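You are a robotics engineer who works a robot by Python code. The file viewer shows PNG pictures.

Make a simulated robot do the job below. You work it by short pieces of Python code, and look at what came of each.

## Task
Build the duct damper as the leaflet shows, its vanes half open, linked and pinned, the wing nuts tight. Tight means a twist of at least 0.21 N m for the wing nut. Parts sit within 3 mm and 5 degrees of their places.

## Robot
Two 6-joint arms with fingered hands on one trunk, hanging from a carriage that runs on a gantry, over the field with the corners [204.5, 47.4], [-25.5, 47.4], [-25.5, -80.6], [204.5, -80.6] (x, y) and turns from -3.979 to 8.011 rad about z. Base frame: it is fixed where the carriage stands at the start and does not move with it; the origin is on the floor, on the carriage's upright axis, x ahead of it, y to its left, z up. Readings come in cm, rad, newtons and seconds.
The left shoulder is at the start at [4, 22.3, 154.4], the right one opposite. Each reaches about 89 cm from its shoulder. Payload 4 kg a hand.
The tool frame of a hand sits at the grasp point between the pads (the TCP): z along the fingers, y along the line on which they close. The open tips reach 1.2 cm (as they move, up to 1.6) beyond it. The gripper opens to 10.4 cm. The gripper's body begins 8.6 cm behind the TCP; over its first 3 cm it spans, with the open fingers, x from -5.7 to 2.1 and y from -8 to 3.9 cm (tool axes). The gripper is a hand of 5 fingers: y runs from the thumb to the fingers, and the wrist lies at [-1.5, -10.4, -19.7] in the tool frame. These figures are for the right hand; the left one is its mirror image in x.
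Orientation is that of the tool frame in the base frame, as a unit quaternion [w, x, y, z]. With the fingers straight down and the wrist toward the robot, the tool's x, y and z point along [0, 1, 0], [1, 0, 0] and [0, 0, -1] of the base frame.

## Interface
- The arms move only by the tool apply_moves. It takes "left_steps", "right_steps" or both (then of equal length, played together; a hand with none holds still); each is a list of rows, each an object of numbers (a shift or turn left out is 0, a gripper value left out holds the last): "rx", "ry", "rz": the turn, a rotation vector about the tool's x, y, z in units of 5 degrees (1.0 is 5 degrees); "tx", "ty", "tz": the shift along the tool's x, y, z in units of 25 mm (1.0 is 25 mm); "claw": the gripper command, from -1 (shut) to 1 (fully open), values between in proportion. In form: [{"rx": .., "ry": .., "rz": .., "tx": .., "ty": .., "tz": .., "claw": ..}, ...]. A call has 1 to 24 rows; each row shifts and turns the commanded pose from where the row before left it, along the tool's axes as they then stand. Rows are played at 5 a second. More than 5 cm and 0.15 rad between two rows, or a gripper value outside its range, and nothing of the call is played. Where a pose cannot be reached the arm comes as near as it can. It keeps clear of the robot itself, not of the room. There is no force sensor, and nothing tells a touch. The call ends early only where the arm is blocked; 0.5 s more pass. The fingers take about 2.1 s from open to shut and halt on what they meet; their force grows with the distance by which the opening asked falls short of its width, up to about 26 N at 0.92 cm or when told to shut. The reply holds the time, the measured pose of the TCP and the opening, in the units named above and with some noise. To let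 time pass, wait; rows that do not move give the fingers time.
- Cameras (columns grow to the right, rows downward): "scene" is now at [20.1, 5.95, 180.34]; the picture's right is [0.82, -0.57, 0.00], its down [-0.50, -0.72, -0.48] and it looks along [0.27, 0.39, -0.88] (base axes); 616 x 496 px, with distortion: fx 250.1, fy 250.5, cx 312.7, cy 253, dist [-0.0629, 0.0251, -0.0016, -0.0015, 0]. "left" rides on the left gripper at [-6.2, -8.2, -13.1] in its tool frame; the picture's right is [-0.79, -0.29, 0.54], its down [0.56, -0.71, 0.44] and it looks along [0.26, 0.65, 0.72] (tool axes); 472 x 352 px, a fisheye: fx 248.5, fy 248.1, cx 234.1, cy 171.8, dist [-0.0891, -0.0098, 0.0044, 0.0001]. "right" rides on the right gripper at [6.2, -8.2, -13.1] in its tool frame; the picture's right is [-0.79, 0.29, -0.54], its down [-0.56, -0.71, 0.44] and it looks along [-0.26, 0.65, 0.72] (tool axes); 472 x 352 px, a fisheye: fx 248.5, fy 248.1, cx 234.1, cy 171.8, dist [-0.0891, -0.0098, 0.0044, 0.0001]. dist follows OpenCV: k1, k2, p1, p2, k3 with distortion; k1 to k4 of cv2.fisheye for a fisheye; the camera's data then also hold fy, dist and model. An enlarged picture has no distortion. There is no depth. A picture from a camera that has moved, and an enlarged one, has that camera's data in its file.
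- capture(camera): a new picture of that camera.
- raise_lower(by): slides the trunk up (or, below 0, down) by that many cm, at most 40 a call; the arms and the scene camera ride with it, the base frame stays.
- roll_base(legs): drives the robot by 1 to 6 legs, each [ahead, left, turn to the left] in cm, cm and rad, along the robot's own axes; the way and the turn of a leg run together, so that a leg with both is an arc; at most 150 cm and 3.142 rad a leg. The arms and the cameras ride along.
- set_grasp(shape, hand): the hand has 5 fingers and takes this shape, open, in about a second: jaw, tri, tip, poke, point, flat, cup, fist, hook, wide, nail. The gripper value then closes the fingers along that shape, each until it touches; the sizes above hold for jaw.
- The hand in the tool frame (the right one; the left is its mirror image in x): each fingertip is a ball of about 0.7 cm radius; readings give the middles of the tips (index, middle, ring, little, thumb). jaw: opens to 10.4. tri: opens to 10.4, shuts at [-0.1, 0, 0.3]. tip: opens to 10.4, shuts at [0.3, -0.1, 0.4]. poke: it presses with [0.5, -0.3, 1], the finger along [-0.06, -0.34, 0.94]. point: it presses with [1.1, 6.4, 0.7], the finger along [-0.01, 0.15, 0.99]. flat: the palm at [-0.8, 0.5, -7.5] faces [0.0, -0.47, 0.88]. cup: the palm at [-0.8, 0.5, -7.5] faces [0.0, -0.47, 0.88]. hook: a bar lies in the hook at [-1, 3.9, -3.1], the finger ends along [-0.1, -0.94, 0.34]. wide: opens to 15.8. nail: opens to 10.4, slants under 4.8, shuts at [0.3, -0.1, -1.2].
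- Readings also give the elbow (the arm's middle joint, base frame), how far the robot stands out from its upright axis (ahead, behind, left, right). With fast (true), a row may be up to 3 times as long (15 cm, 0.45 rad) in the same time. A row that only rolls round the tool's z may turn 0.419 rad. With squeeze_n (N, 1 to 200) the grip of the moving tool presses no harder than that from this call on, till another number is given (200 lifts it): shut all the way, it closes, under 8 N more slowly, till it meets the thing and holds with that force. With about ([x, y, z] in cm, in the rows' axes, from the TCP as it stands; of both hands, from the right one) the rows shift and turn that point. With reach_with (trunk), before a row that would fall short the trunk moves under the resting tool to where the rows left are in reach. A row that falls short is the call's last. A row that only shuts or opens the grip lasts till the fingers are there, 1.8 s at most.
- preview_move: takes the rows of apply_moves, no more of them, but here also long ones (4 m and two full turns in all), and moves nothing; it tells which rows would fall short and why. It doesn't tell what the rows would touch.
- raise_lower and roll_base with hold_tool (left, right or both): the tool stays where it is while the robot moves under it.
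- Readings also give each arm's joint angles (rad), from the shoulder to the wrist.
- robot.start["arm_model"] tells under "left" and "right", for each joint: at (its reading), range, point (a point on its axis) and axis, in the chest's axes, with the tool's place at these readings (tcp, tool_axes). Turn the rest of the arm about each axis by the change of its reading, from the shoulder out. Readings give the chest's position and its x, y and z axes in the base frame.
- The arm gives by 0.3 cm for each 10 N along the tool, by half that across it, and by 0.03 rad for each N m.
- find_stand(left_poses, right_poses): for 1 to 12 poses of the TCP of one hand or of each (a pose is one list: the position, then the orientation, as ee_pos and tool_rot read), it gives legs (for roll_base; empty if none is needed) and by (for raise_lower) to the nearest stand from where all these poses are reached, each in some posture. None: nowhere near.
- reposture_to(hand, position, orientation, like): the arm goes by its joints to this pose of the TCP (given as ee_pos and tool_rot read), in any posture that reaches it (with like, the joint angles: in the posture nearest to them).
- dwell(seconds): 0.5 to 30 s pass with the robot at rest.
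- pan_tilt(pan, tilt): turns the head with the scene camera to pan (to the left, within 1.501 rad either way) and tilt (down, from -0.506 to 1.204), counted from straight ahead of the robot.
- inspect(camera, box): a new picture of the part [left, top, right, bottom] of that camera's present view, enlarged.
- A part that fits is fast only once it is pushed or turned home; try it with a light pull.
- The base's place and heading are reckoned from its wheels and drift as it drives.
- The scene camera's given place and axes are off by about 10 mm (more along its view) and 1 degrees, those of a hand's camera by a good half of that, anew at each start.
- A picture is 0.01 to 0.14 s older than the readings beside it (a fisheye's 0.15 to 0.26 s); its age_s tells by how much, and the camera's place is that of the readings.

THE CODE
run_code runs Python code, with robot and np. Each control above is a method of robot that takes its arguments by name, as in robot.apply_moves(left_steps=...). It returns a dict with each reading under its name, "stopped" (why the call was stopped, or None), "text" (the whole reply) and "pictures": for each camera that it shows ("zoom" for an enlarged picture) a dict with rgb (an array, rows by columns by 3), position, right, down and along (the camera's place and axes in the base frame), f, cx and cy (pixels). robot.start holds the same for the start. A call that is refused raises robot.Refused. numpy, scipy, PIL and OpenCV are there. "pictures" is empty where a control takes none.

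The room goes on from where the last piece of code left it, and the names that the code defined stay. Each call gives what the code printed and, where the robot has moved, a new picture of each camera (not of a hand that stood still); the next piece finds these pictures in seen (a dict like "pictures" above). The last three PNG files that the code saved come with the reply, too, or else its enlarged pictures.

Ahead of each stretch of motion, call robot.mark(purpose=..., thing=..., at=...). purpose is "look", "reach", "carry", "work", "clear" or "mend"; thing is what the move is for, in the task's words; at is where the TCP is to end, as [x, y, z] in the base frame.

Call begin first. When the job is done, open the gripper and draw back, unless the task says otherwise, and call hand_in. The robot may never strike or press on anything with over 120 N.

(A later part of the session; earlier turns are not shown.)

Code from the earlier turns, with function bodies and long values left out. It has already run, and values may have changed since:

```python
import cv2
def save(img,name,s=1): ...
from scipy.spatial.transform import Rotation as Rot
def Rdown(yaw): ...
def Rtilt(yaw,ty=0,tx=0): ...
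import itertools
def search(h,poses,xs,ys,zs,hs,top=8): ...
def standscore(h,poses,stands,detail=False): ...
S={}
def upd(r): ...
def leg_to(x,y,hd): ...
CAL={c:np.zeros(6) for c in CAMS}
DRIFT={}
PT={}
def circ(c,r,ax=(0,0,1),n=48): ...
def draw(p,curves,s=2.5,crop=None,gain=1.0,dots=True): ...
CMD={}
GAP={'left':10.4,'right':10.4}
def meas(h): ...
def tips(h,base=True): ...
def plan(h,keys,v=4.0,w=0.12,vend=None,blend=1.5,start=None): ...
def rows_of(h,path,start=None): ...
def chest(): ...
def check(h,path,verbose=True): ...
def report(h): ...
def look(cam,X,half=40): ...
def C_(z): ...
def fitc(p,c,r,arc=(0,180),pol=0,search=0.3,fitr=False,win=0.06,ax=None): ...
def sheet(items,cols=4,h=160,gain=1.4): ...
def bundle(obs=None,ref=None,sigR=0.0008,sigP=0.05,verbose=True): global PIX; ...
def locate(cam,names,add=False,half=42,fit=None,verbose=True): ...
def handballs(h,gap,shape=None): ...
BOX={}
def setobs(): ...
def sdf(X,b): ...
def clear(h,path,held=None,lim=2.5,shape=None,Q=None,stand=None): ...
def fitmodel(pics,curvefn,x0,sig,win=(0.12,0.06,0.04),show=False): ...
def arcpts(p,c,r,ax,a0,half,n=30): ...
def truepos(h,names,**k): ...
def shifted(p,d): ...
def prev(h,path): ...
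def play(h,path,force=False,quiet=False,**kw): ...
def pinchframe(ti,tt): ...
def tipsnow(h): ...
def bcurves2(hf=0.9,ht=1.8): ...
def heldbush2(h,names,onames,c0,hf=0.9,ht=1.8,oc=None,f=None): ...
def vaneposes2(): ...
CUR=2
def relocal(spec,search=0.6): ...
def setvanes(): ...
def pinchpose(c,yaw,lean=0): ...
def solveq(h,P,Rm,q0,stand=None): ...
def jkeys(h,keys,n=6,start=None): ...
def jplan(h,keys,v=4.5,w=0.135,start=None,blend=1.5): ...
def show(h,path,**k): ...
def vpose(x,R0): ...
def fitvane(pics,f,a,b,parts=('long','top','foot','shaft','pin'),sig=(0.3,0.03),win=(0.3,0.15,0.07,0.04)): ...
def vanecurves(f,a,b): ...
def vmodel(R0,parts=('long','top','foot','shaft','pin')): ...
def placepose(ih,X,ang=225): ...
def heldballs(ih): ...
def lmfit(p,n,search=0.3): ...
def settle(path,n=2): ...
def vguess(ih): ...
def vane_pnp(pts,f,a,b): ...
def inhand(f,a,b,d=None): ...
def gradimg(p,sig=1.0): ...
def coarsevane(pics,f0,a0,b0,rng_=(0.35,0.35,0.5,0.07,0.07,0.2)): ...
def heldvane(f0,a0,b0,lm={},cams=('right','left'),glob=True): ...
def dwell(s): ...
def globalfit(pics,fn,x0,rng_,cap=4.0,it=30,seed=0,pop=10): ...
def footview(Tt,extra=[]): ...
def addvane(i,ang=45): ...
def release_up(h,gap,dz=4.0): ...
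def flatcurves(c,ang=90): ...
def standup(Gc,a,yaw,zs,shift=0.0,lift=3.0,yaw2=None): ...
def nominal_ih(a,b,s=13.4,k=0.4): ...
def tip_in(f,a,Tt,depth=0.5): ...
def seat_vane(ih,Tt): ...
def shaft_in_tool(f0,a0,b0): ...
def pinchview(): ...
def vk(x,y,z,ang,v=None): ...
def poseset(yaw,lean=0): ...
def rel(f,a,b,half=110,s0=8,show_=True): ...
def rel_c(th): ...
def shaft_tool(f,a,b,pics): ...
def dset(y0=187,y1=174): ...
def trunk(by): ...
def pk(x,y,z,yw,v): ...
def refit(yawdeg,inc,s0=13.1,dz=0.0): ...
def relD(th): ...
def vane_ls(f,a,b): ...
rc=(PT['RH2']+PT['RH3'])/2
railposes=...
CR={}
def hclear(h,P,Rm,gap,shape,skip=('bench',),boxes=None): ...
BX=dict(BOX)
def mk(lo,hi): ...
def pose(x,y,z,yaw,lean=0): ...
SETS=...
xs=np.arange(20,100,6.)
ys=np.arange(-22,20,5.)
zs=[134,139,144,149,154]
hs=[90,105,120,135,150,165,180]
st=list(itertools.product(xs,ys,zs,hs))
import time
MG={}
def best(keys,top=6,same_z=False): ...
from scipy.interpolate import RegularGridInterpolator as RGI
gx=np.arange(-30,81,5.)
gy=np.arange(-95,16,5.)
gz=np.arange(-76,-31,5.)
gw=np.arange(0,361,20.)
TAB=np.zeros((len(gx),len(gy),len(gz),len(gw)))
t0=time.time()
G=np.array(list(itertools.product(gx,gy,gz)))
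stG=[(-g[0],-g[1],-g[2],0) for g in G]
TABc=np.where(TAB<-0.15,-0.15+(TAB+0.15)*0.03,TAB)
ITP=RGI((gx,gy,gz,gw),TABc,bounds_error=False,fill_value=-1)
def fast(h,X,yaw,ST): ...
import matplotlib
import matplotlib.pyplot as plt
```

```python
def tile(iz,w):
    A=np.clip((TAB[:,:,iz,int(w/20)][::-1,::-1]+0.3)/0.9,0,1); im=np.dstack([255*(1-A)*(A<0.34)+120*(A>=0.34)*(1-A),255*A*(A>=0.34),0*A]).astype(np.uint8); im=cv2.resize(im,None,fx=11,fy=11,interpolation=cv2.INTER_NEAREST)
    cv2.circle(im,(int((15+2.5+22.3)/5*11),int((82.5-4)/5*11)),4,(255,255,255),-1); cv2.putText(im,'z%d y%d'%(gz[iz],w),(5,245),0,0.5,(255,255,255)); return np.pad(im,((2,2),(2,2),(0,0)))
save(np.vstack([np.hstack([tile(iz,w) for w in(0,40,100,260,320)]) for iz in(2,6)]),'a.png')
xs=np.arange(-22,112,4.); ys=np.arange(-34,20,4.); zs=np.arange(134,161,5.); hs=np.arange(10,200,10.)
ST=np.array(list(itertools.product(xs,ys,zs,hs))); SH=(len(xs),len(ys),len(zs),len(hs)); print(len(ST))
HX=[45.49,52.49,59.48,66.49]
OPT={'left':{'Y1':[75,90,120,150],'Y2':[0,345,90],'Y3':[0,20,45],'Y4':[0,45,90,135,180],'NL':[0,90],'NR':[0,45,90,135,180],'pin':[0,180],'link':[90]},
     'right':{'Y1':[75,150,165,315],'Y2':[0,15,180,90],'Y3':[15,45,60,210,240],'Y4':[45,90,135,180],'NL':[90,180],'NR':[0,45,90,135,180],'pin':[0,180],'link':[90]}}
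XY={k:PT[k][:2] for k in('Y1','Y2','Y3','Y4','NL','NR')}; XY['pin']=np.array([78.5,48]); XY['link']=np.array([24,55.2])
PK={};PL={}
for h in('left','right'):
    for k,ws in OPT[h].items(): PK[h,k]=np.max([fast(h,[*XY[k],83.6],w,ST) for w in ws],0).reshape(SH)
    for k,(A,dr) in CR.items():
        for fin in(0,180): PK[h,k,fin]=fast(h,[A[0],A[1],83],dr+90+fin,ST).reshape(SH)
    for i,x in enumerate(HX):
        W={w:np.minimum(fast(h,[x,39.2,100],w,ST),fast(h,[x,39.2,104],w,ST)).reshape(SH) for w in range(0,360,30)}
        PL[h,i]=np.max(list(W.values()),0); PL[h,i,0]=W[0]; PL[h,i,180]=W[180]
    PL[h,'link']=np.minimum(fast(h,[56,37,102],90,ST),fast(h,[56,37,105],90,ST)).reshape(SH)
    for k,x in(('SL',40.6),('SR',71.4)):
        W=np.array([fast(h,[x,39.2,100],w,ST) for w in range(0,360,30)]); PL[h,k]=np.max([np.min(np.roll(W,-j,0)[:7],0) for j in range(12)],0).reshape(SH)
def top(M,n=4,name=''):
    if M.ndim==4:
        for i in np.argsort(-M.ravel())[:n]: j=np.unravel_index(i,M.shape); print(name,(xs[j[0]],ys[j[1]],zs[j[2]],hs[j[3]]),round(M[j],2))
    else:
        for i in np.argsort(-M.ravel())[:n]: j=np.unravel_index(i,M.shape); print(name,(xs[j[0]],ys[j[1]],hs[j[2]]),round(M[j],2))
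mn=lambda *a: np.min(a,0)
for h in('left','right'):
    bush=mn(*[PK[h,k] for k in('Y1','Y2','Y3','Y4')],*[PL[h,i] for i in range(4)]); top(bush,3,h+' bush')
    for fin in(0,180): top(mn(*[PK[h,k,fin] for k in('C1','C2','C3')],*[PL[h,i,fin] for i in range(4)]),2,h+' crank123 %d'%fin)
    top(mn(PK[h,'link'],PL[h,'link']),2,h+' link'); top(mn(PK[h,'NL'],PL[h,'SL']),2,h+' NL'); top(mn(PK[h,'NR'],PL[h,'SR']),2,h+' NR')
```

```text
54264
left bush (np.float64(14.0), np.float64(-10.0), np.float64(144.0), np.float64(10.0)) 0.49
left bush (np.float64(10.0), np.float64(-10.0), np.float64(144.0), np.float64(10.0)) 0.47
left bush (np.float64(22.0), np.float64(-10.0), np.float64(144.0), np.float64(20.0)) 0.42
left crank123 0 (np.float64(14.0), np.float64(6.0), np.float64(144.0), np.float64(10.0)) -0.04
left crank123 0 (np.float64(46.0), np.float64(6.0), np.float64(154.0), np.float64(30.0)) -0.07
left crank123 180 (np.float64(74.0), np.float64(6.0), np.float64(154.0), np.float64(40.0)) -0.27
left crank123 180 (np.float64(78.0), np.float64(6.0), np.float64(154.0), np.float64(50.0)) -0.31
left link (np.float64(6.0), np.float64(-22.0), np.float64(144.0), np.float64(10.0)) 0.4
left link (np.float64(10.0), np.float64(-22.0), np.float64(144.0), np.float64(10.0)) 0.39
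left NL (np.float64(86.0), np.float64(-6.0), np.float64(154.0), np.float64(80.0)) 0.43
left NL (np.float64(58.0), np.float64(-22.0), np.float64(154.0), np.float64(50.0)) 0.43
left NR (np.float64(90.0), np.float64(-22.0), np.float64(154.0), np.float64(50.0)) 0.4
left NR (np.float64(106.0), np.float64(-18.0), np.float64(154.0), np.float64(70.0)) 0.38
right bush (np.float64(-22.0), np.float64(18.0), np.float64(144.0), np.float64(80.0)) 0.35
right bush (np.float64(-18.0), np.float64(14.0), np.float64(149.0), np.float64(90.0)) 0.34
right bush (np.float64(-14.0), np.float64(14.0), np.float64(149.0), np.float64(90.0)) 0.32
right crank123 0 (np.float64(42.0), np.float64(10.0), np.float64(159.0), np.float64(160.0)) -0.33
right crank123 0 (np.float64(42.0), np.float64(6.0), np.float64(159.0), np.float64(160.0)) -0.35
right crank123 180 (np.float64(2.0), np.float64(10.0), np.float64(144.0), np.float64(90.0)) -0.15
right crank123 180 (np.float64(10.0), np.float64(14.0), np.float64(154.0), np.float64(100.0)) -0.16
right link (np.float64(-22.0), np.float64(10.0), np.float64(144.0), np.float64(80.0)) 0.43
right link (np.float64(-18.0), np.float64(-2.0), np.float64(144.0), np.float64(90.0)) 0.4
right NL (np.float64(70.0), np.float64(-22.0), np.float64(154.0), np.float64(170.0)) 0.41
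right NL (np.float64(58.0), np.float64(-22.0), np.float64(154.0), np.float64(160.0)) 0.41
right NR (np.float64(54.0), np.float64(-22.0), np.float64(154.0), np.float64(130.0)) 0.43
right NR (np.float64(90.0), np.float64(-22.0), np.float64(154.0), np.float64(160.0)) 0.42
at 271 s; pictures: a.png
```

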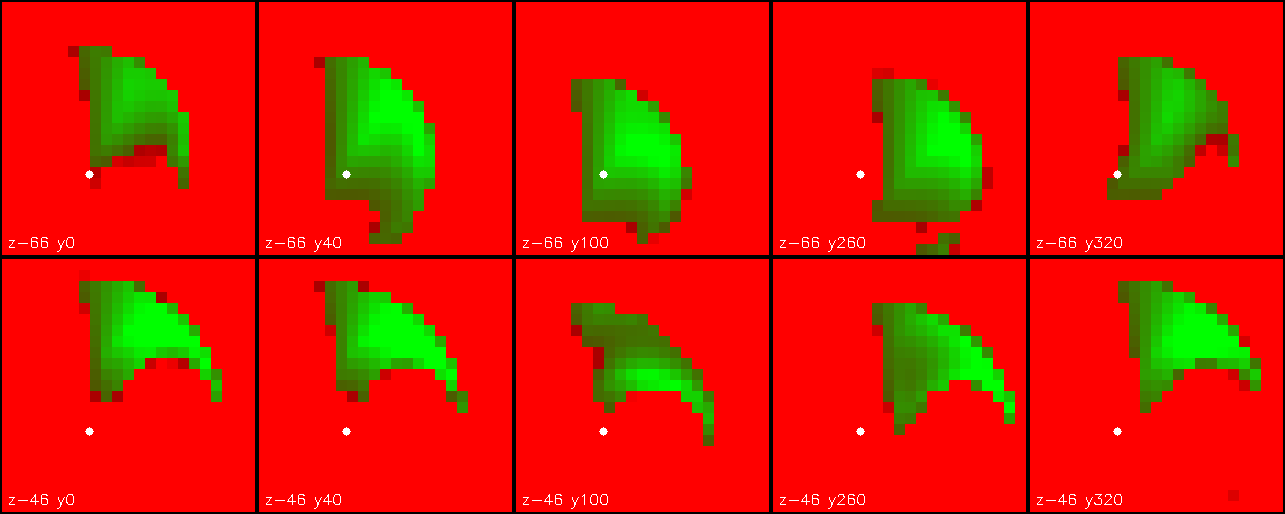

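```python
xs=np.arange(-22,112,4.); ys=np.arange(-34,20,4.); zs=np.arange(134,161,5.); hs=np.arange(-20,200,10.)
ST=np.array(list(itertools.product(xs,ys,zs,hs))); SH=(len(xs),len(ys),len(zs),len(hs))
for h in('left','right'):
    for k,ws in OPT[h].items(): PK[h,k]=np.max([fast(h,[*XY[k],83.6],w,ST) for w in ws],0).reshape(SH)
    for k,(A,dr) in CR.items():
        for fin in(0,90,180): PK[h,k,fin]=fast(h,[A[0],A[1],83],dr+90+fin,ST).reshape(SH)
    for i,x in enumerate(HX):
        W={w:np.minimum(fast(h,[x,39.2,100],w,ST),fast(h,[x,39.2,104],w,ST)).reshape(SH) for w in range(0,360,30)}
        PL[h,i]=np.max(list(W.values()),0)
        for fin in(0,90,180): PL[h,i,fin]=W[fin]
    PL[h,'link']=np.minimum(fast(h,[56,37,102],90,ST),fast(h,[56,37,105],90,ST)).reshape(SH)
    for k,x in(('SL',40.6),('SR',71.4)):
        W=np.array([fast(h,[x,39.2,100],w,ST) for w in range(0,360,30)]); PL[h,k]=np.max([np.min(np.roll(W,-j,0)[:7],0) for j in range(12)],0).reshape(SH)
for h in('left','right'):
    bush=mn(*[PK[h,k] for k in('Y1','Y2','Y3','Y4')],*[PL[h,i] for i in range(4)]); top(bush,2,h+' bush')
    nl=np.maximum(mn(PK[h,'NL'],PL[h,'SL']),mn(PK[h,'NL'],PL[h,'SR']))
    top(mn(bush.max(2),nl.max(2)),2,h+' bush+NL'); top(mn(PK[h,'NL'],PL[h,'SL'],PK[h,'NR'],PL[h,'SR']),2,h+' both nuts'); top(mn(mn(PK[h,'NL'],PL[h,'SL']).max(2),mn(PK[h,'NR'],PL[h,'SR']).max(2)),2,h+' both nuts, z free')
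    pair={(k,i):np.max([mn(PK[h,k,fin],PL[h,i,fin]) for fin in(0,180)],0) for k in CR for i in range(4)}
    for ks in(('C1','C2','C3','C4'),('C1','C2','C3'),('C1','C2','C4'),('C2','C3','C4'),('C1','C2'),('C2','C3'),('C3','C4'),('C1','C4')):
        res=[]
        for perm in itertools.permutations(range(4),len(ks)):
            M=mn(*[pair[k,i] for k,i in zip(ks,perm)]); j=np.unravel_index(M.argmax(),SH); res.append((round(M.max(),2),perm,(xs[j[0]],ys[j[1]],zs[j[2]],hs[j[3]])))
        res.sort(reverse=True); print(h,ks,[(r[0],r[1],tuple(int(v) for v in r[2])) for r in res[:1]+[r for r in res if 3 in r[1]][:1]])
```

```text
left bush (np.float64(6.0), np.float64(-6.0), np.float64(144.0), np.float64(0.0)) 0.51
left bush (np.float64(14.0), np.float64(-10.0), np.float64(144.0), np.float64(10.0)) 0.49
left bush+NL (np.float64(2.0), np.float64(-10.0), np.float64(0.0)) 0.35
left bush+NL (np.float64(-6.0), np.float64(10.0), np.float64(-20.0)) 0.34
left both nuts (np.float64(110.0), np.float64(6.0), np.float64(149.0), np.float64(90.0)) 0.16
left both nuts (np.float64(110.0), np.float64(10.0), np.float64(154.0), np.float64(90.0)) 0.15
left both nuts, z free (np.float64(82.0), np.float64(-22.0), np.float64(60.0)) 0.17
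left both nuts, z free (np.float64(110.0), np.float64(6.0), np.float64(90.0)) 0.16
left ('C1', 'C2', 'C3', 'C4') [(np.float64(0.05), (3, 2, 1, 0), (10, 14, 149, -10)), (np.float64(0.05), (3, 2, 1, 0), (10, 14, 149, -10))]
left ('C1', 'C2', 'C3') [(np.float64(0.08), (3, 1, 0), (26, 6, 154, -20)), (np.float64(0.08), (3, 1, 0), (26, 6, 154, -20))]
left ('C1', 'C2', 'C4') [(np.float64(0.27), (3, 2, 1), (26, 6, 154, 0)), (np.float64(0.27), (3, 2, 1), (26, 6, 154, 0))]
left ('C2', 'C3', 'C4') [(np.float64(0.34), (2, 1, 0), (-14, 10, 144, -10)), (np.float64(0.28), (3, 2, 1), (-10, 10, 144, -10))]
left ('C1', 'C2') [(np.float64(0.34), (3, 2), (22, 2, 149, 0)), (np.float64(0.34), (3, 2), (22, 2, 149, 0))]
left ('C2', 'C3') [(np.float64(0.36), (1, 0), (-22, 14, 144, -20)), (np.float64(0.28), (3, 2), (-10, 10, 144, -10))]
left ('C3', 'C4') [(np.float64(0.34), (2, 1), (-14, 10, 144, -10)), (np.float64(0.28), (3, 2), (-10, 10, 144, -10))]
left ('C1', 'C4') [(np.float64(0.36), (3, 2), (14, 10, 149, -10)), (np.float64(0.36), (3, 2), (14, 10, 149, -10))]
right bush (np.float64(-22.0), np.float64(18.0), np.float64(144.0), np.float64(80.0)) 0.35
right bush (np.float64(-18.0), np.float64(14.0), np.float64(149.0), np.float64(90.0)) 0.34
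right bush+NL (np.float64(-6.0), np.float64(10.0), np.float64(90.0)) 0.22
right bush+NL (np.float64(6.0), np.float64(10.0), np.float64(100.0)) 0.19
right both nuts (np.float64(42.0), np.float64(-30.0), np.float64(149.0), np.float64(130.0)) 0.15
right both nuts (np.float64(46.0), np.float64(-30.0), np.float64(149.0), np.float64(130.0)) 0.14
right both nuts, z free (np.float64(46.0), np.float64(-30.0), np.float64(130.0)) 0.19
right both nuts, z free (np.float64(78.0), np.float64(-18.0), np.float64(160.0)) 0.19
right ('C1', 'C2', 'C3', 'C4') [(np.float64(-0.09), (2, 3, 1, 0), (-6, 18, 144, 80)), (np.float64(-0.09), (2, 3, 1, 0), (-6, 18, 144, 80))]
right ('C1', 'C2', 'C3') [(np.float64(0.01), (3, 0, 2), (-2, 18, 149, 90)), (np.float64(0.01), (3, 0, 2), (-2, 18, 149, 90))]
right ('C1', 'C2', 'C4') [(np.float64(0.17), (3, 0, 2), (26, 10, 159, 120)), (np.float64(0.17), (3, 0, 2), (26, 10, 159, 120))]
right ('C2', 'C3', 'C4') [(np.float64(0.1), (2, 1, 0), (-2, 14, 149, 90)), (np.float64(0.06), (3, 2, 1), (6, 6, 149, 100))]
right ('C1', 'C2') [(np.float64(0.23), (3, 0), (34, 14, 159, 120)), (np.float64(0.23), (3, 0), (34, 14, 159, 120))]
right ('C2', 'C3') [(np.float64(0.15), (1, 0), (-10, 18, 144, 80)), (np.float64(0.12), (0, 3), (2, 14, 149, 100))]
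right ('C3', 'C4') [(np.float64(0.35), (1, 0), (-6, -2, 144, 100)), (np.float64(0.18), (3, 2), (10, -2, 154, 110))]
right ('C1', 'C4') [(np.float64(0.18), (2, 1), (18, 10, 154, 110)), (np.float64(0.17), (3, 2), (26, 10, 159, 120))]
at 271 s; pictures: none, as the robot has not moved
```

```python
h='left'
railM=mn(*[fast(h,p,w,ST).reshape(SH) for p,w in(([58,51.2,83],275),([58,51.2,93],275),([58,50,103.5],272),([56,39.2,103.5],270),([56,39.2,98.3],270))]); top(railM,3,'rail')
bush=mn(*[PK[h,k] for k in('Y1','Y2','Y3','Y4')],*[PL[h,i] for i in range(4)])
top(mn(railM,bush),4,'rail+bush'); top(mn(railM.max(2),bush.max(2)),4,'rail+bush z free')
nl=mn(PK[h,'NL'],PL[h,'SL']); top(mn(railM.max(2),bush.max(2),nl.max(2)),3,'rail+bush+NL')
print(S['left_joint angles'],S['right_joint angles'],CMD['left'],chest(),S['stands out'],S['left_elbow'],S['right_elbow'],S['head pan, tilt'])
print({k:np.round(v,3) for k,v in CAL.items()})
```

```text
rail (np.float64(10.0), np.float64(18.0), np.float64(149.0), np.float64(-20.0)) 0.49
rail (np.float64(6.0), np.float64(18.0), np.float64(144.0), np.float64(-20.0)) 0.48
rail (np.float64(18.0), np.float64(10.0), np.float64(149.0), np.float64(-10.0)) 0.46
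rail+bush (np.float64(46.0), np.float64(2.0), np.float64(154.0), np.float64(20.0)) 0.2
rail+bush (np.float64(26.0), np.float64(2.0), np.float64(149.0), np.float64(0.0)) 0.19
rail+bush (np.float64(50.0), np.float64(10.0), np.float64(159.0), np.float64(20.0)) 0.18
rail+bush (np.float64(54.0), np.float64(14.0), np.float64(159.0), np.float64(20.0)) 0.17
rail+bush z free (np.float64(22.0), np.float64(2.0), np.float64(0.0)) 0.28
rail+bush z free (np.float64(42.0), np.float64(-2.0), np.float64(20.0)) 0.26
rail+bush z free (np.float64(14.0), np.float64(6.0), np.float64(-10.0)) 0.25
rail+bush z free (np.float64(26.0), np.float64(2.0), np.float64(10.0)) 0.21
rail+bush+NL (np.float64(6.0), np.float64(10.0), np.float64(-20.0)) 0.17
rail+bush+NL (np.float64(38.0), np.float64(-2.0), np.float64(20.0)) 0.15
rail+bush+NL (np.float64(30.0), np.float64(-2.0), np.float64(10.0)) 0.15
[-0.314, 0.717, 0.0, 1.965, 1.515, -0.937, -1.087] [-0.145, 0.408, 0.0, 2.068, 0.946, -1.449, -0.871] (array([ 40.74,  -7.78, 105.05]), array([[-1.  , -0.  , -0.  ],
       [-0.  ,  0.94,  0.34],
       [-0.  ,  0.34, -0.94]])) (array([ 86.72,  -2.05, 153.05]), array([[-0.87, -0.5 ,  0.  ],
       [ 0.5 , -0.87,  0.  ],
       [ 0.  ,  0.  ,  1.  ]])) [44.3, 9.4, 52.5, 42.7] [65.25, -41.93, 127.73] [102.73, 30.31, 121.42] [-0.951, 1.121]
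{'scene': array([ 0.11, -0.08,  0.96, -0.01, -0.  ,  0.01]), 'left': array([ 0.15, -0.13,  1.59, -0.01,  0.  ,  0.  ]), 'right': array([-0.04, -0.21, -0.29, -0.01, -0.01, -0.  ])}
at 271 s; pictures: none, as the robot has not moved
```

```python
BX['leaflet']=BOX['leaflet']; print(BOX['leaflet'])
for n,ws in(('Y1',(60,75,90,105)),('Y2',(0,15,30,60,75,90)),('Y3',(0,15,30,45,60)),('Y4',(30,60,90))):
    print(n,[(w,hclear('left',PT[n]*[1,1,0]+[0,0,83.9],Rtilt(w,0,-4),3.2,'tri',boxes=BX)) for w in ws])
LR=[(np.r_[rc[:2],83.0],Rdown(275.3)),(np.r_[rc[:2],93],Rdown(275.3)),(np.r_[rc[0],50,103.5],Rdown(272)),(np.array([56,39.2,103.5]),Rdown(270)),(np.array([56,39.2,98.3]),Rdown(270))]
LB=[pose(24.2,66.3,83.9,90),pose(19.7,61.9,83.9,80),pose(36.8,48,83.9,30),pose(44.8,29.7,83.9,0),pose(45.5,39.2,104,60),pose(52.5,39.2,104,60),pose(66.5,39.2,104,30),pose(66.5,39.2,100,30),pose(45.5,39.2,100,60)]
search('left',LR+LB,np.arange(14,50,4.),np.arange(-10,9,3.),[145,149,153],[-10,0,10,20],top=8)
```

```text
(array([48.62, 74.34, 95.24]), array([[ 1.  , -0.02, -0.01],
       [ 0.02,  0.88,  0.48],
       [ 0.  , -0.48,  0.88]]), array([21.15,  0.2 , 15.12]))
Y1 [(60, (-0.3, 'fingers-leaflet')), (75, (0.2, 'fingers-leaflet')), (90, (1.1, 'fingers-leaflet')), (105, (2.1, 'fingers-leaflet'))]
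Y2 [(0, (1.3, 'palm-toprail')), (15, (0.8, 'fingers-tray')), (30, (0.3, 'fingers-tray')), (60, (-0.2, 'fingers-tray')), (75, (-0.1, 'fingers-tray')), (90, (0.0, 'fingers-tray'))]
Y3 [(0, (0.8, 'fingers-tray')), (15, (1.4, 'fingers-tray')), (30, (2.1, 'fingers-tray')), (45, (2.1, 'thumb-tray')), (60, (-0.9, 'cam-toprail'))]
Y4 [(30, (3.5, 'thumb-link')), (60, (2.4, 'thumb-link')), (90, (2.1, 'thumb-link'))]
(np.float64(26.0), np.float64(2.0), 149, 0) 0.09 [0.4 0.6 0.7 0.5 0.6 0.2 0.1 0.1 0.2 0.1 0.2 0.4 0.4 0.3]
(np.float64(18.0), np.float64(5.0), 149, -10) 0.08 [0.1 0.7 0.8 0.6 0.7 0.2 0.1 0.2 0.2 0.2 0.3 0.5 0.5 0.3]
(np.float64(18.0), np.float64(8.0), 149, -10) 0.08 [0.5 0.7 0.8 0.5 0.6 0.2 0.1 0.3 0.1 0.1 0.2 0.4 0.4 0.1]
(np.float64(22.0), np.float64(8.0), 153, -10) 0.06 [0.3 0.8 0.6 0.5 0.6 0.3 0.2 0.2 0.1 0.1 0.1 0.4 0.3 0.1]
(np.float64(22.0), np.float64(5.0), 149, 0) 0.06 [0.3 0.5 0.5 0.5 0.5 0.3 0.1 0.2 0.1 0.1 0.1 0.3 0.2 0.1]
(np.float64(26.0), np.float64(-1.0), 145, 10) 0.05 [0.1 0.3 0.2 0.2 0.2 0.3 0.1 0.2 0.2 0.1 0.2 0.3 0.2 0.2]
(np.float64(22.0), np.float64(2.0), 149, -10) 0.05 [0.2 0.8 0.4 0.2 0.6 0.1 0.1 0.2 0.2 0.1 0.2 0.4 0.6 0.3]
(np.float64(18.0), np.float64(5.0), 145, 0) 0.05 [0.4 0.4 0.4 0.4 0.4 0.2 0.1 0.3 0.1 0.1 0.1 0.2 0.2 0.1]
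at 271 s; pictures: none, as the robot has not moved
```

```python
leg=leg_to(26,2,0); print(leg)
robot.mark(purpose='reach',thing='top rail',at=[58.0,51.2,83.0])
def drive(x,y,hd,**kw):
    global CUR
    C0,H0=chest(); old={h:(H0.T@(CMD[h][0]-meas(h)[0]),H0.T@CMD[h][1]) for h in('left','right')}
    r=upd(robot.roll_base(legs=[leg_to(x,y,hd)],**kw)); C1,H1=chest(); print(r['stopped'],S['robot x, y, heading'],C1)
    for h in('left','right'): CMD[h]=(meas(h)[0]+H1@old[h][0],H1@old[h][1])
    CUR+=1; DRIFT[CUR]=np.zeros(3); return r
r=drive(26,2,0)
upd(robot.pan_tilt(pan=1.32,tilt=1.08))
for h in('left','right'): print(h,CMD[h][0],np.degrees(Rot.from_matrix(CMD[h][1].T@meas(h)[1]).as_rotvec()))
```

```text
[-15.848994311193634, 81.01556480087203, -2.622012403920284]
None [25.92, 0.49, 0.054] [ 25.73   0.46 153.04]
left [ 61.57  30.09 105.07] [-0.08 -0.12 -0.05]
right [ 64.85 -23.58 105.66] [0.01 0.05 0.03]
at 280 s; pictures: scene, right, left
```

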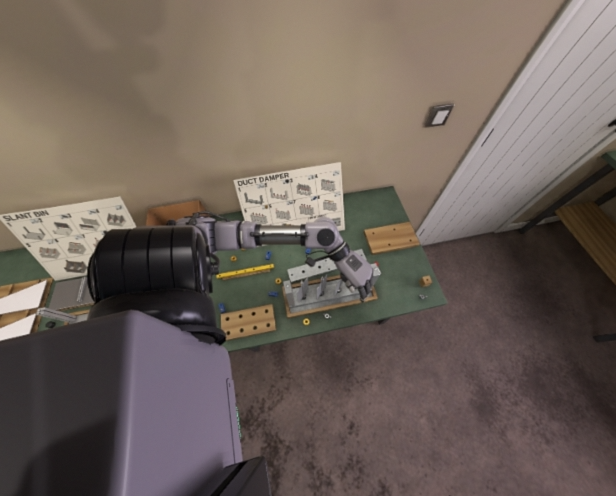

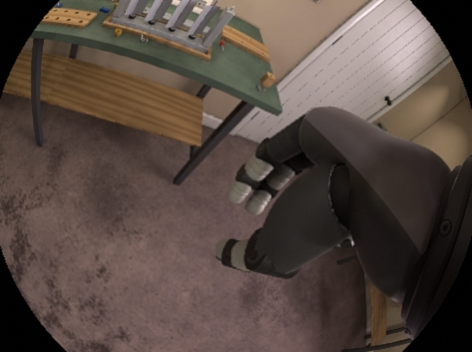

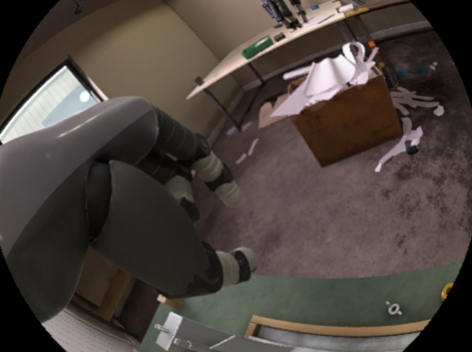

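```python
ims=[]
for n in 'Y2 Y3 B1 B3 B4 RH1 RH2 W14 W24'.split():
    p=C_(look('scene',PT[n],14)); ims.append((p,[circ(PT[n],1.1 if n[0]=='Y' else 0.7,n=24)],PT[n],3))
for n in 'Y2 NL'.split():
    for cam in('left','right'):
        p=C_(look(cam,PT[n],30)); ims.append((p,[circ(PT[n],1.1,n=24)],PT[n],3))
save(sheet(ims,7,100),'a.png'); print(DRIFT)
```

```text
{0: array([-0.  , -0.12,  0.  ]), 1: array([0.03, 0.02, 0.  ]), 2: array([0., 0., 0.]), 3: array([0., 0., 0.])}
at 280 s; pictures: a.png
```

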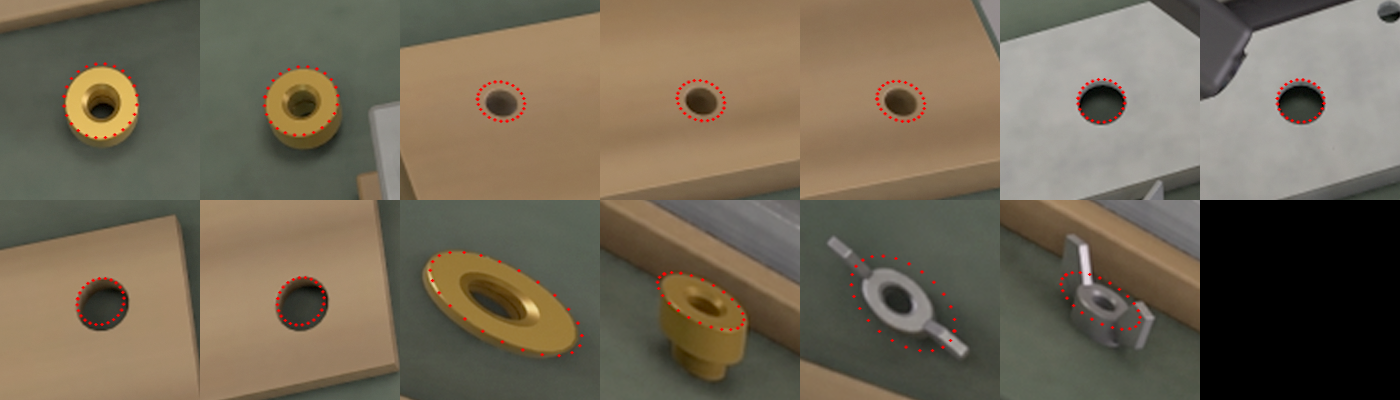

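```python
relocal([('scene','Y2 Y3 B1 B2 B3 B4 RH1 RH2'),('right','Y2')],0.4)
old={k:v.copy() for k,v in PT.items()}; sd=bundle(sigP=0.08,verbose=False); print({k:(PT[k]-old[k]).round(2).tolist() for k in('H1','H4','RH1','RH4','SL','SR','Y1','Y2')},DRIFT)
setobs()
def play2(pl,pr,**kw):
    n=max(len(pl),len(pr)); pl=list(pl)+[(pl[-1][0],pl[-1][1],None)]*(n-len(pl)); pr=list(pr)+[(pr[-1][0],pr[-1][1],None)]*(n-len(pr))
    for i in range(0,n,24):
        ch={'left':pl[i:i+24],'right':pr[i:i+24]}
        for h in ch:
            t=prev(h,ch[h])
            if t!=['every row is in reach']: print(h,t); raise RuntimeError('path not reachable')
        r=upd(robot.apply_moves(left_steps=rows_of('left',ch['left']),right_steps=rows_of('right',ch['right']),**kw))
        for h in ch:
            CMD[h]=(ch[h][-1][0].copy(),ch[h][-1][1].copy())
            for c in ch[h]:
                if c[2] is not None: GAP[h]=c[2]
        extra=[l for l in r['text'].split('\n') if l.split(':')[0] not in robot.start and l.strip() and 'joints allow' not in l]
        if extra: print('NOTE',extra)
        if r.get('stopped') or extra: raise RuntimeError('move ended early')
    report('left'); report('right')
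rc=(PT['RH2']+PT['RH3'])/2; ryaw=np.degrees(np.arctan2(*(PT['RH4']-PT['RH1'])[1::-1])); print(rc,ryaw)
C,Hc=chest()
for zc in(153,151,149,147): print(zc,standscore('left',LR,[(C[0],C[1],zc,3.1)]).round(2))
for tx in(20,-20):
    Rv=Rtilt(100,0,tx); print(tx,Rv[:,2],standscore('right',[(np.array([x,y,z]),Rv) for x,y,z in((62,-14,108),(62,-10,108),(65,-8,108),(66,-12,112))],[(C[0],C[1],153,3.1)]).round(2))
```

```text
scene Y2 [ 0.01 -0.12] 0.011 1.0 
scene Y3 [ 0.01 -0.07] 0.02 1.0 
scene B1 [-0.02 -0.07] 0.007 0.98 
scene B2 [-0.04 -0.04] 0.014 1.0 
scene B3 [-0.03 -0.03] 0.011 1.0 
scene B4 [-0.03 -0.01] 0.017 0.98 
scene RH1 [ 0.   -0.06] 0.011 1.0 
scene RH2 [-0.   -0.05] 0.009 1.0 
right Y2 [0.08 0.01] 0.018 0.98 
{'H1': [0.06, -0.06, 0.01], 'H4': [0.06, -0.03, 0.01], 'RH1': [0.05, -0.06, 0.01], 'RH4': [0.04, -0.03, 0.0], 'SL': [0.06, -0.07, 0.01], 'SR': [0.06, -0.03, 0.01], 'Y1': [0.03, -0.09, 0.01], 'Y2': [0.07, -0.06, 0.01]} {0: array([-0.06, -0.07, -0.  ]), 1: array([-0.02,  0.07,  0.  ]), 2: array([-0.06,  0.05, -0.  ]), 3: array([0., 0., 0.])}
[58.01 51.12 83.27] 5.3793399992404085
153 [[-5.5   0.47  0.44  0.5   0.48]]
151 [[-3.69  0.46  0.46  0.53  0.48]]
149 [[-1.15  0.46  0.48  0.56  0.49]]
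147 [[0.35 0.46 0.5  0.51 0.51]]
20 [ 0.06 -0.34 -0.94] [[-11.72 -20.9  -21.68 -15.52]]
-20 [-0.06  0.34 -0.94] [[0.24 0.17 0.15 0.15]]
at 280 s; pictures: a.png
```

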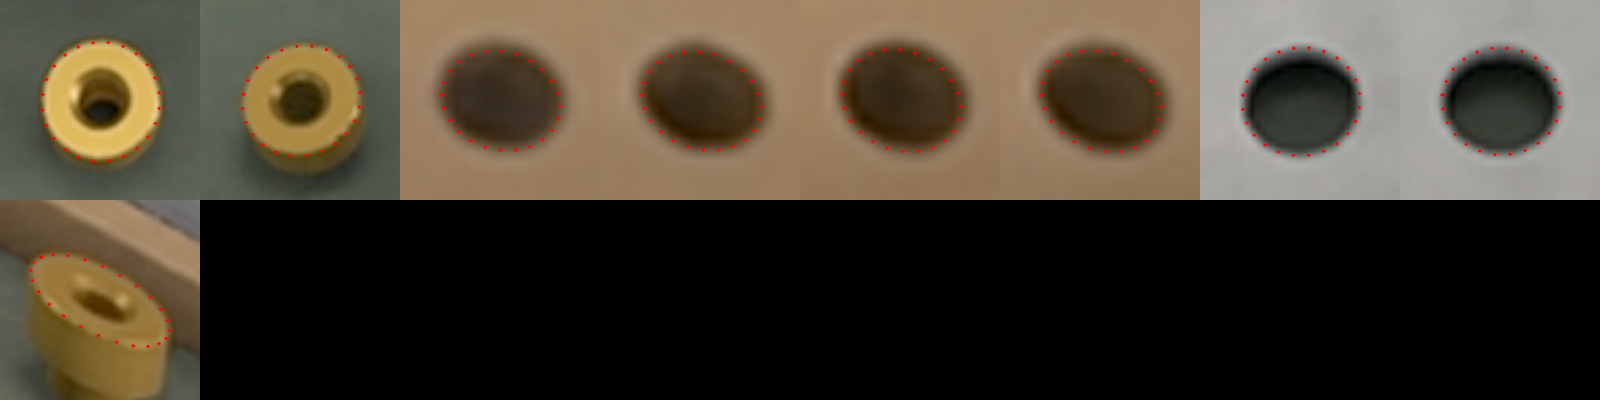

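```python
robot.mark(purpose='reach',thing='top rail',at=[float(rc[0]),float(rc[1]),83.6])
upd(robot.set_grasp(shape='jaw',hand='left')); GAP['left']=10.4
Rr=Rdown(270+ryaw); Pr=np.r_[rc[:2]-0.4*Rr[:2,0],93+6]
pl=plan('left',[(np.array([59,42,107]),Rdown(283),8.6),(Pr+[0,0,5],Rr,7.6),(Pr-[0,0,3],Rr,7.6)],v=3.5,w=0.1)
pr=plan('right',[(np.array([62,-9,113.]),Rtilt(100,0,-20),None)],v=2.0,w=0.05)
ok=check('left',pl); clear('left',pl); ok2=check('right',pr)
if ok and ok2:
    play2(pl,pr,squeeze_n=200); trunk(-6); print(S['left_fingertips'])
```

```text
rows 11 err 0.0 margins [0.85 0.9  0.56 1.27 0.47 1.14] min|q6| 0.97 max dq [0.06 0.09 0.14 0.09 0.08 0.15] end q [ 0.08  0.73  1.19  1.37 -1.53 -1.86]
clear {'thumb-shaft3': (2.1, 1)}
rows 15 err 0.01 margins [1.01 0.29 0.41 1.64 0.1  1.89] min|q6| 1.46 max dq [0.02 0.03 0.01 0.03 0.04 0.02] end q [ 0.04  0.12  2.09  1.23 -1.9  -1.12]
left t 284.8 P [57.64 51.1  96.05] dP [0.03 0.02 0.05] dR [0.   0.   0.01] gap 7.62 chest z 153.03
right t 284.8 P [ 62.07  -8.72 113.  ] dP [0.07 0.28 0.  ] dR [ 0.11  0.12 -0.08] gap 2.63 chest z 153.03
None chest [ 25.82   0.52 146.93] [array([-0.07,  0.12,  0.07]), array([0.06, 0.27, 0.04])]
[[-0.98, 4.51, 0.38], [1.03, 4.58, 0.35], [2.99, 4.53, 0.09], [5.18, 4.41, -1.25], [0.01, -4.57, 0.33]]
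at 286 s; pictures: scene, right, left
```

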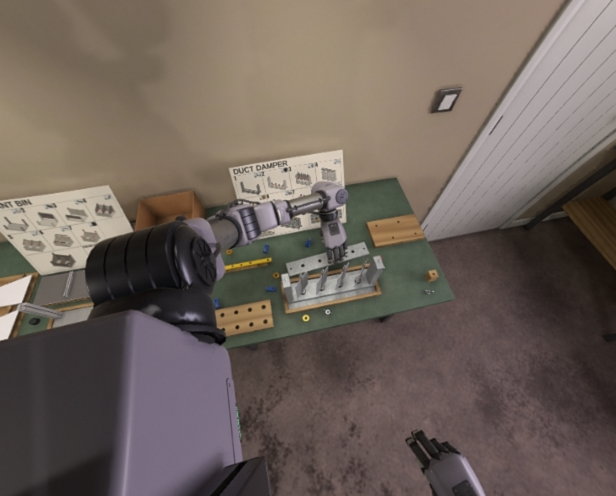

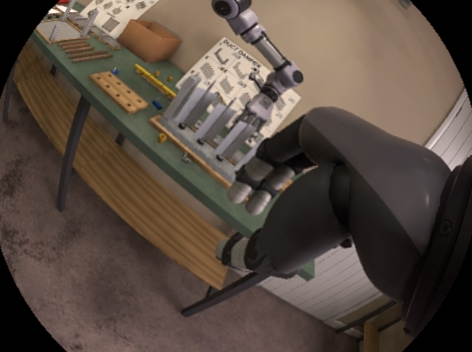

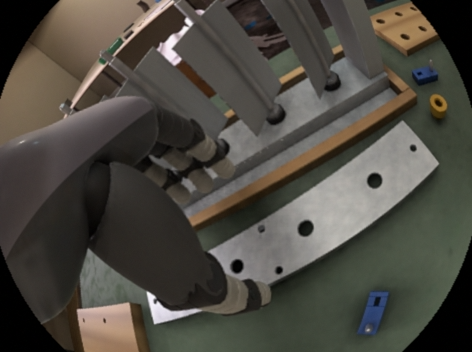

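```python
T,d=truepos('left','RH1 RH2 RH3 Y3')
ex=np.array([np.cos(np.radians(ryaw)),np.sin(np.radians(ryaw)),0]); ey=np.array([-ex[1],ex[0],0])
z=look('left',rc-11*ex,75); p=shifted(C_(z),d)
def railcurves(c,ex,ey,ez_=np.array([0,0,1.]),W=3.0,L=16.5,hs=15.38):
    cv=[np.vstack([np.linspace(c-L*ex+s*W*ey,c+L*ex+s*W*ey,34) for s in(1,-1)]+[np.linspace(c+s*L*ex-W*ey,c+s*L*ex+W*ey,9) for s in(1,-1)])]
    th=np.linspace(0,2*np.pi,16,endpoint=False); ring=lambda X,r:X+r*(np.outer(np.cos(th),ex)+np.outer(np.sin(th),ey))
    cv.append(np.vstack([ring(c+s*ex,0.703) for s in(-10.5,-3.5,3.5,10.5)])); cv.append(np.vstack([ring(c+s*hs*ex,0.36) for s in(1,-1)]+[ring(c+s*2.1*ey,0.36) for s in(1,-1)]))
    cv.append(np.vstack([np.linspace(c-L*ex+s*W*ey-1.3*ez_,c+L*ex+s*W*ey-1.3*ez_,34) for s in(1,-1)]))
    return cv
save(draw(p,railcurves(rc,ex,ey),2.0),'a.png')
for n in('RSL','RMF','RMB'):
    q=shifted(C_(look('left',PT[n],30)),d); c,r,e,ok=fitc(q,np.r_[PT[n][:2],rc[2]],0.36,(0,110),1,0.3,True); print(n,((c-rc)@ex).round(3),((c-rc)@ey).round(3),r,e,ok)
zz=look('right',[71.4,39.2,98],30); save(zz['rgb'],'b.png')
```

```text
locate left [-0.11 -0.03  0.11] sd [0.01 0.01 0.03] res {'RH1': 0.012, 'RH2': 0.007, 'RH3': 0.013, 'Y3': 0.015}
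true [57.43 51.17 90.18] true-cmd [-0.18  0.09  0.18]
RSL -15.388 -0.009 0.36751166360760296 0.0031969640205230477 0.95
RMF 0.005 -2.105 0.36335877607819295 0.004222111856185607 0.9333333333333333
RMB -0.004 2.098 0.36077852931320303 0.003473908035784283 1.0
at 286 s; pictures: a.png, b.png
```

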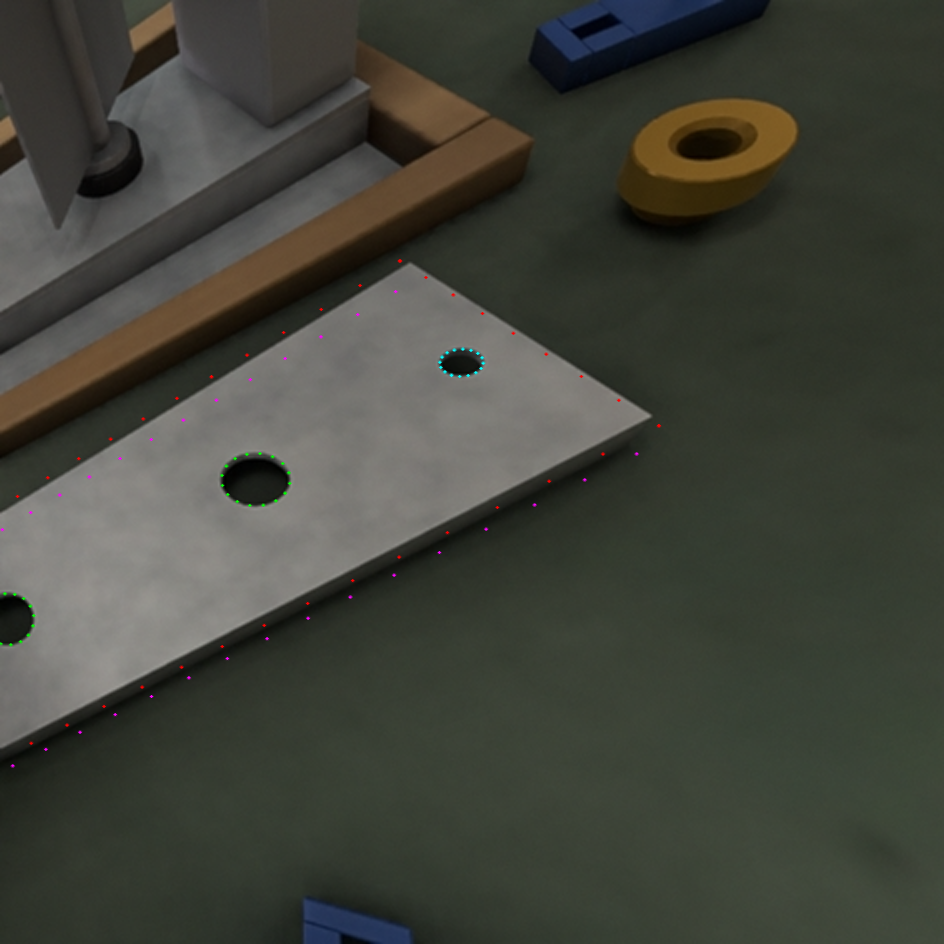

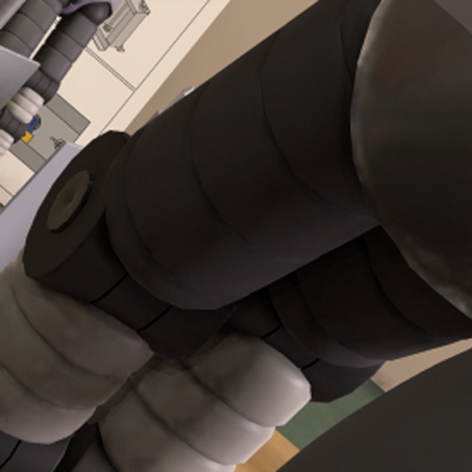

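```python
Pg=np.r_[rc[:2]-0.4*Rr[:2,0]+[0.12,-0.05],83.2]
pl=plan('left',[(Pg+[0,0,2.5],Rr,6.8,1.8),(Pg,Rr,6.8,0.8)])
pr=plan('right',[(np.array([63,-10,107.]),Rtilt(84,0,-20),None)],v=1.0,w=0.04)
ok=check('left',pl); clear('left',pl); ok2=check('right',pr)
robot.mark(purpose='reach',thing='top rail',at=[float(x) for x in Pg])
if ok and ok2:
    play2(settle(pl,2),pr); T,d=truepos('left','RH1 RH2 Y3'); tp=tips('left')+d-rc; print(np.c_[tp@ex,tp@ey,tp[:,2]])
```

```text
rows 7 err 0.0 margins [1.24 0.76 0.71 1.5  0.48 0.87] min|q6| 1.48 max dq [0.05 0.04 0.1  0.04 0.01 0.06] end q [ 0.29  0.59  0.74  1.2  -1.48 -2.14]
clear {'fingers-tray': (0.3, 6), 'fingers-rail': (-1.2, 6), 'thumb-rail': (-1.2, 6), 'fingers-bench': (0.2, 6), 'thumb-bench': (0.2, 6)}
rows 8 err 0.02 margins [1.08 0.3  0.32 1.64 0.12 1.9 ] min|q6| 1.66 max dq [0.02 0.02 0.01 0.02 0.04 0.02] end q [-0.07  0.18  2.19  1.15 -1.66 -0.97]
left t 288.2 P [57.58 51.14 83.23] dP [-0.15  0.11  0.03] dR [-0.11 -0.12  0.12] gap 6.94 chest z 146.93
right t 288.2 P [ 63.08  -9.81 107.11] dP [0.08 0.19 0.11] dR [ 0.07 -0.08 -0.18] gap 2.63 chest z 146.93
locate left [-0.02 -0.09 -0.03] sd [0.01 0.02 0.02] res {'RH1': 0.02, 'RH2': 0.006, 'Y3': 0.021}
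true [57.56 51.05 83.2 ] true-cmd [-0.17  0.02  0.  ]
[[-1.29 -4.13 -0.44]
 [ 0.55 -4.15 -0.49]
 [ 2.53 -4.23 -0.23]
 [ 4.76 -4.11  1.18]
 [-0.5   4.1  -0.5 ]]
at 288 s; pictures: scene, right, left, 1579_zoom.png, 1581_zoom.png, 1583_zoom.png
```

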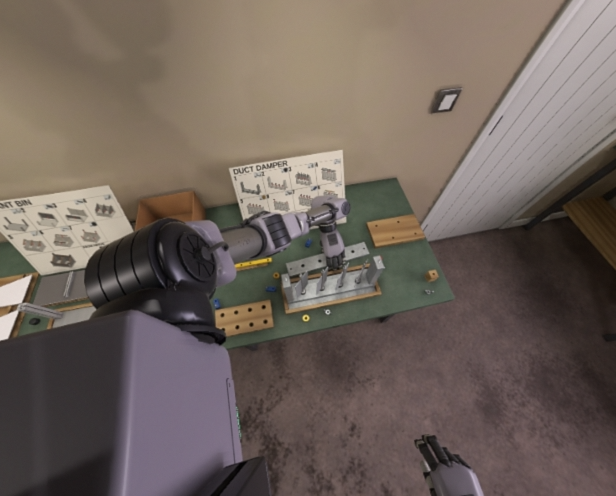

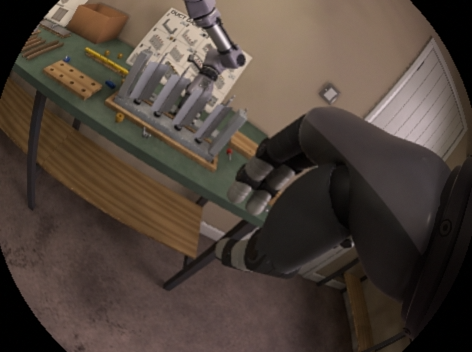

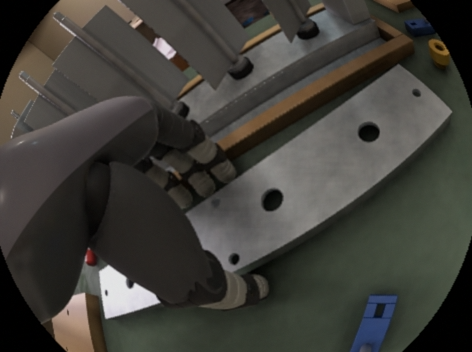

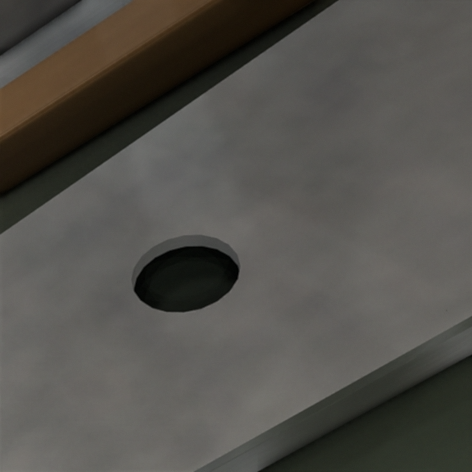

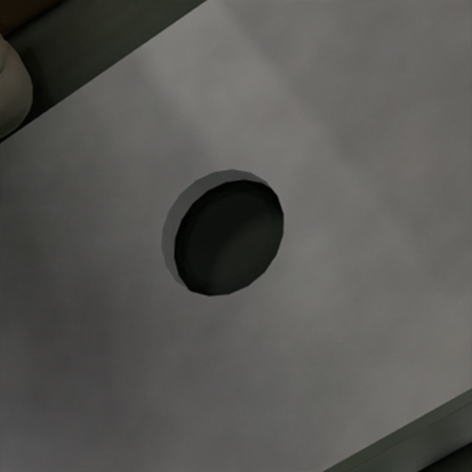

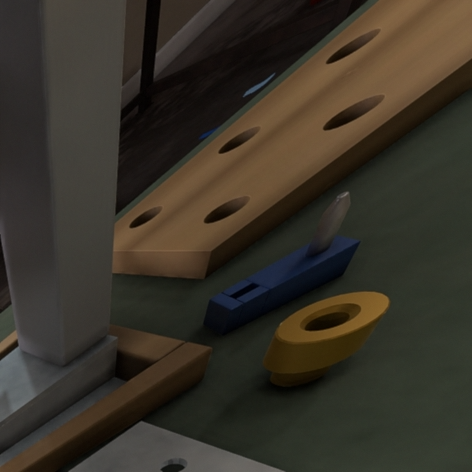

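```python
P,Rm=CMD['left']; Pg=P+0.15*ex+[0,0,-0.08]
robot.mark(purpose='carry',thing='top rail',at=[float(Pg[0]),float(Pg[1]),float(Pg[2]+2)])
play('left',[(Pg,Rm,None),(Pg,Rm,4.5),(Pg,Rm,None),(Pg,Rm,None)],squeeze_n=22); print(S['left_fingertips'])
if 5.0<S['left_finger_gap']<5.9:
    play('left',settle([(Pg+[0,0,z],Rm,None) for z in(0.3,1.0,1.8,2.2)],2)); print(S['left_fingertips'])
def railfit(c,ex,ey,pics,sig=(0.3,0.02),win=(0.2,0.1,0.05,0.03),vis=None,ret=False):
    R0=np.array([ex,ey,np.cross(ex,ey)]).T; th=np.radians(np.linspace(-110,110,26))
    def fn(x,p):
        Rv=Rot.from_rotvec(x[3:]).as_matrix()@R0; e1,e2,e3=Rv.T; out=[]
        for (u,v,r) in p['holes']:
            X=x[:3]+u*e1+v*e2; out.append((arcpts(p,X,r,e3,0,110,26),0))
        for (u0,u1,v,w) in p.get('edges',[]): out.append((np.linspace(x[:3]+u0*e1+v*e2+w*e3,x[:3]+u1*e1+v*e2+w*e3,24),0))
        return out
    x,s_,e=fitmodel(pics,fn,np.r_[c,0,0,0],[sig[0]]*3+[sig[1]]*3,win=win); Rv=Rot.from_rotvec(x[3:]).as_matrix()@R0
    print('rail c',x[:3],'yaw',np.degrees(np.arctan2(Rv[1,0],Rv[0,0])).round(2),'pitch',np.degrees(Rv[2,0]).round(2),'roll',np.degrees(Rv[2,1]).round(2),'sd',s_[:3],np.degrees(s_[3:]),round(e,2)); return x[:3],Rv[:,0],Rv[:,1]
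```

```text
left t 289.7 P [57.88 51.16 83.18] dP [-0.    0.12  0.06] dR [ 0.01 -0.11  0.24] gap 4.94 chest z 146.93
[[-0.8, 3.25, 0.47], [0.91, 3.23, 0.34], [2.89, 3.29, -0.05], [4.91, 2.97, -1.08], [0.0, -3.33, 0.3]]
at 290 s; pictures: scene, left
```

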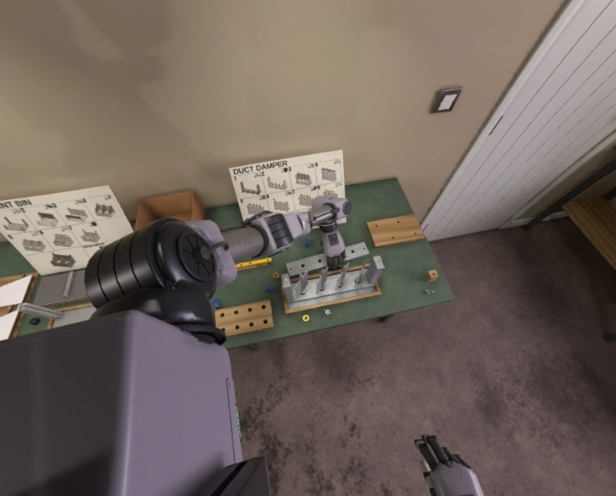

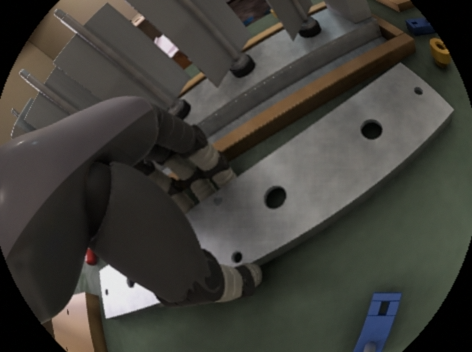

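```python
Pg,Rm=CMD['left']
play('left',settle([(Pg+[0,0,z],Rm,None) for z in(0.3,1.0,1.8,2.2)],2)); print(S['left_fingertips'])
HOLES={'RSL':(-15.39,0,0.365),'RH1':(-10.5,0,0.703),'RH2':(-3.5,0,0.703),'RH3':(3.5,0,0.703),'RH4':(10.5,0,0.703),'RSR':(15.39,0,0.365),'RMF':(0,-2.1,0.362),'RMB':(0,2.1,0.362)}
def railpics(cam,c,e1,e2,names,d=np.zeros(3),half=None):
    out=[]
    for n in names.split():
        u,v,r=HOLES[n]; X=c+u*e1+v*e2; p=shifted(C_(look(cam,X-d,half or {'left':32,'scene':12,'right':14}[cam])),d); p['holes']=[HOLES[n]]; p['n']=n; out.append(p)
    return out
def railshow(pics,c,e1,e2,name='a.png'):
    save(sheet([(p,railcurves(c,e1,e2,np.cross(e1,e2),W=2.82)[:3],c+p['holes'][0][0]*e1+p['holes'][0][1]*e2,1.6) for p in pics],6,110),name)
c0=rc+[0,0,2.2]
d=locate('left','Y3')[0]
pics=railpics('left',c0,ex,ey,'RSL RH1 RH2 RMB RSR')+railpics('scene',c0,ex,ey,'RSL RH1 RH4 RSR')
c,e1,e2=railfit(c0,ex,ey,pics,win=(0.3,0.15,0.06,0.03)); railshow(pics,c,e1,e2)
```

```text
left t 291.8 P [57.72 51.08 85.33] dP [-0.16  0.04  0.01] dR [0.   0.   0.12] gap 4.95 chest z 146.93
[[-0.8, 3.25, 0.47], [0.91, 3.23, 0.34], [2.89, 3.25, 0.12], [4.95, 2.6, -1.2], [-0.02, -3.41, 0.35]]
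locate left [-0.02  0.08 -0.04] sd [0.07 0.05 0.06] res {'Y3': 0.004}
rail c [57.86 51.03 85.48] yaw 6.41 pitch -0.34 roll 0.19 sd [0. 0. 0.] [0.23 0.03 0.02] 0.75
at 292 s; pictures: scene, left, a.png
```

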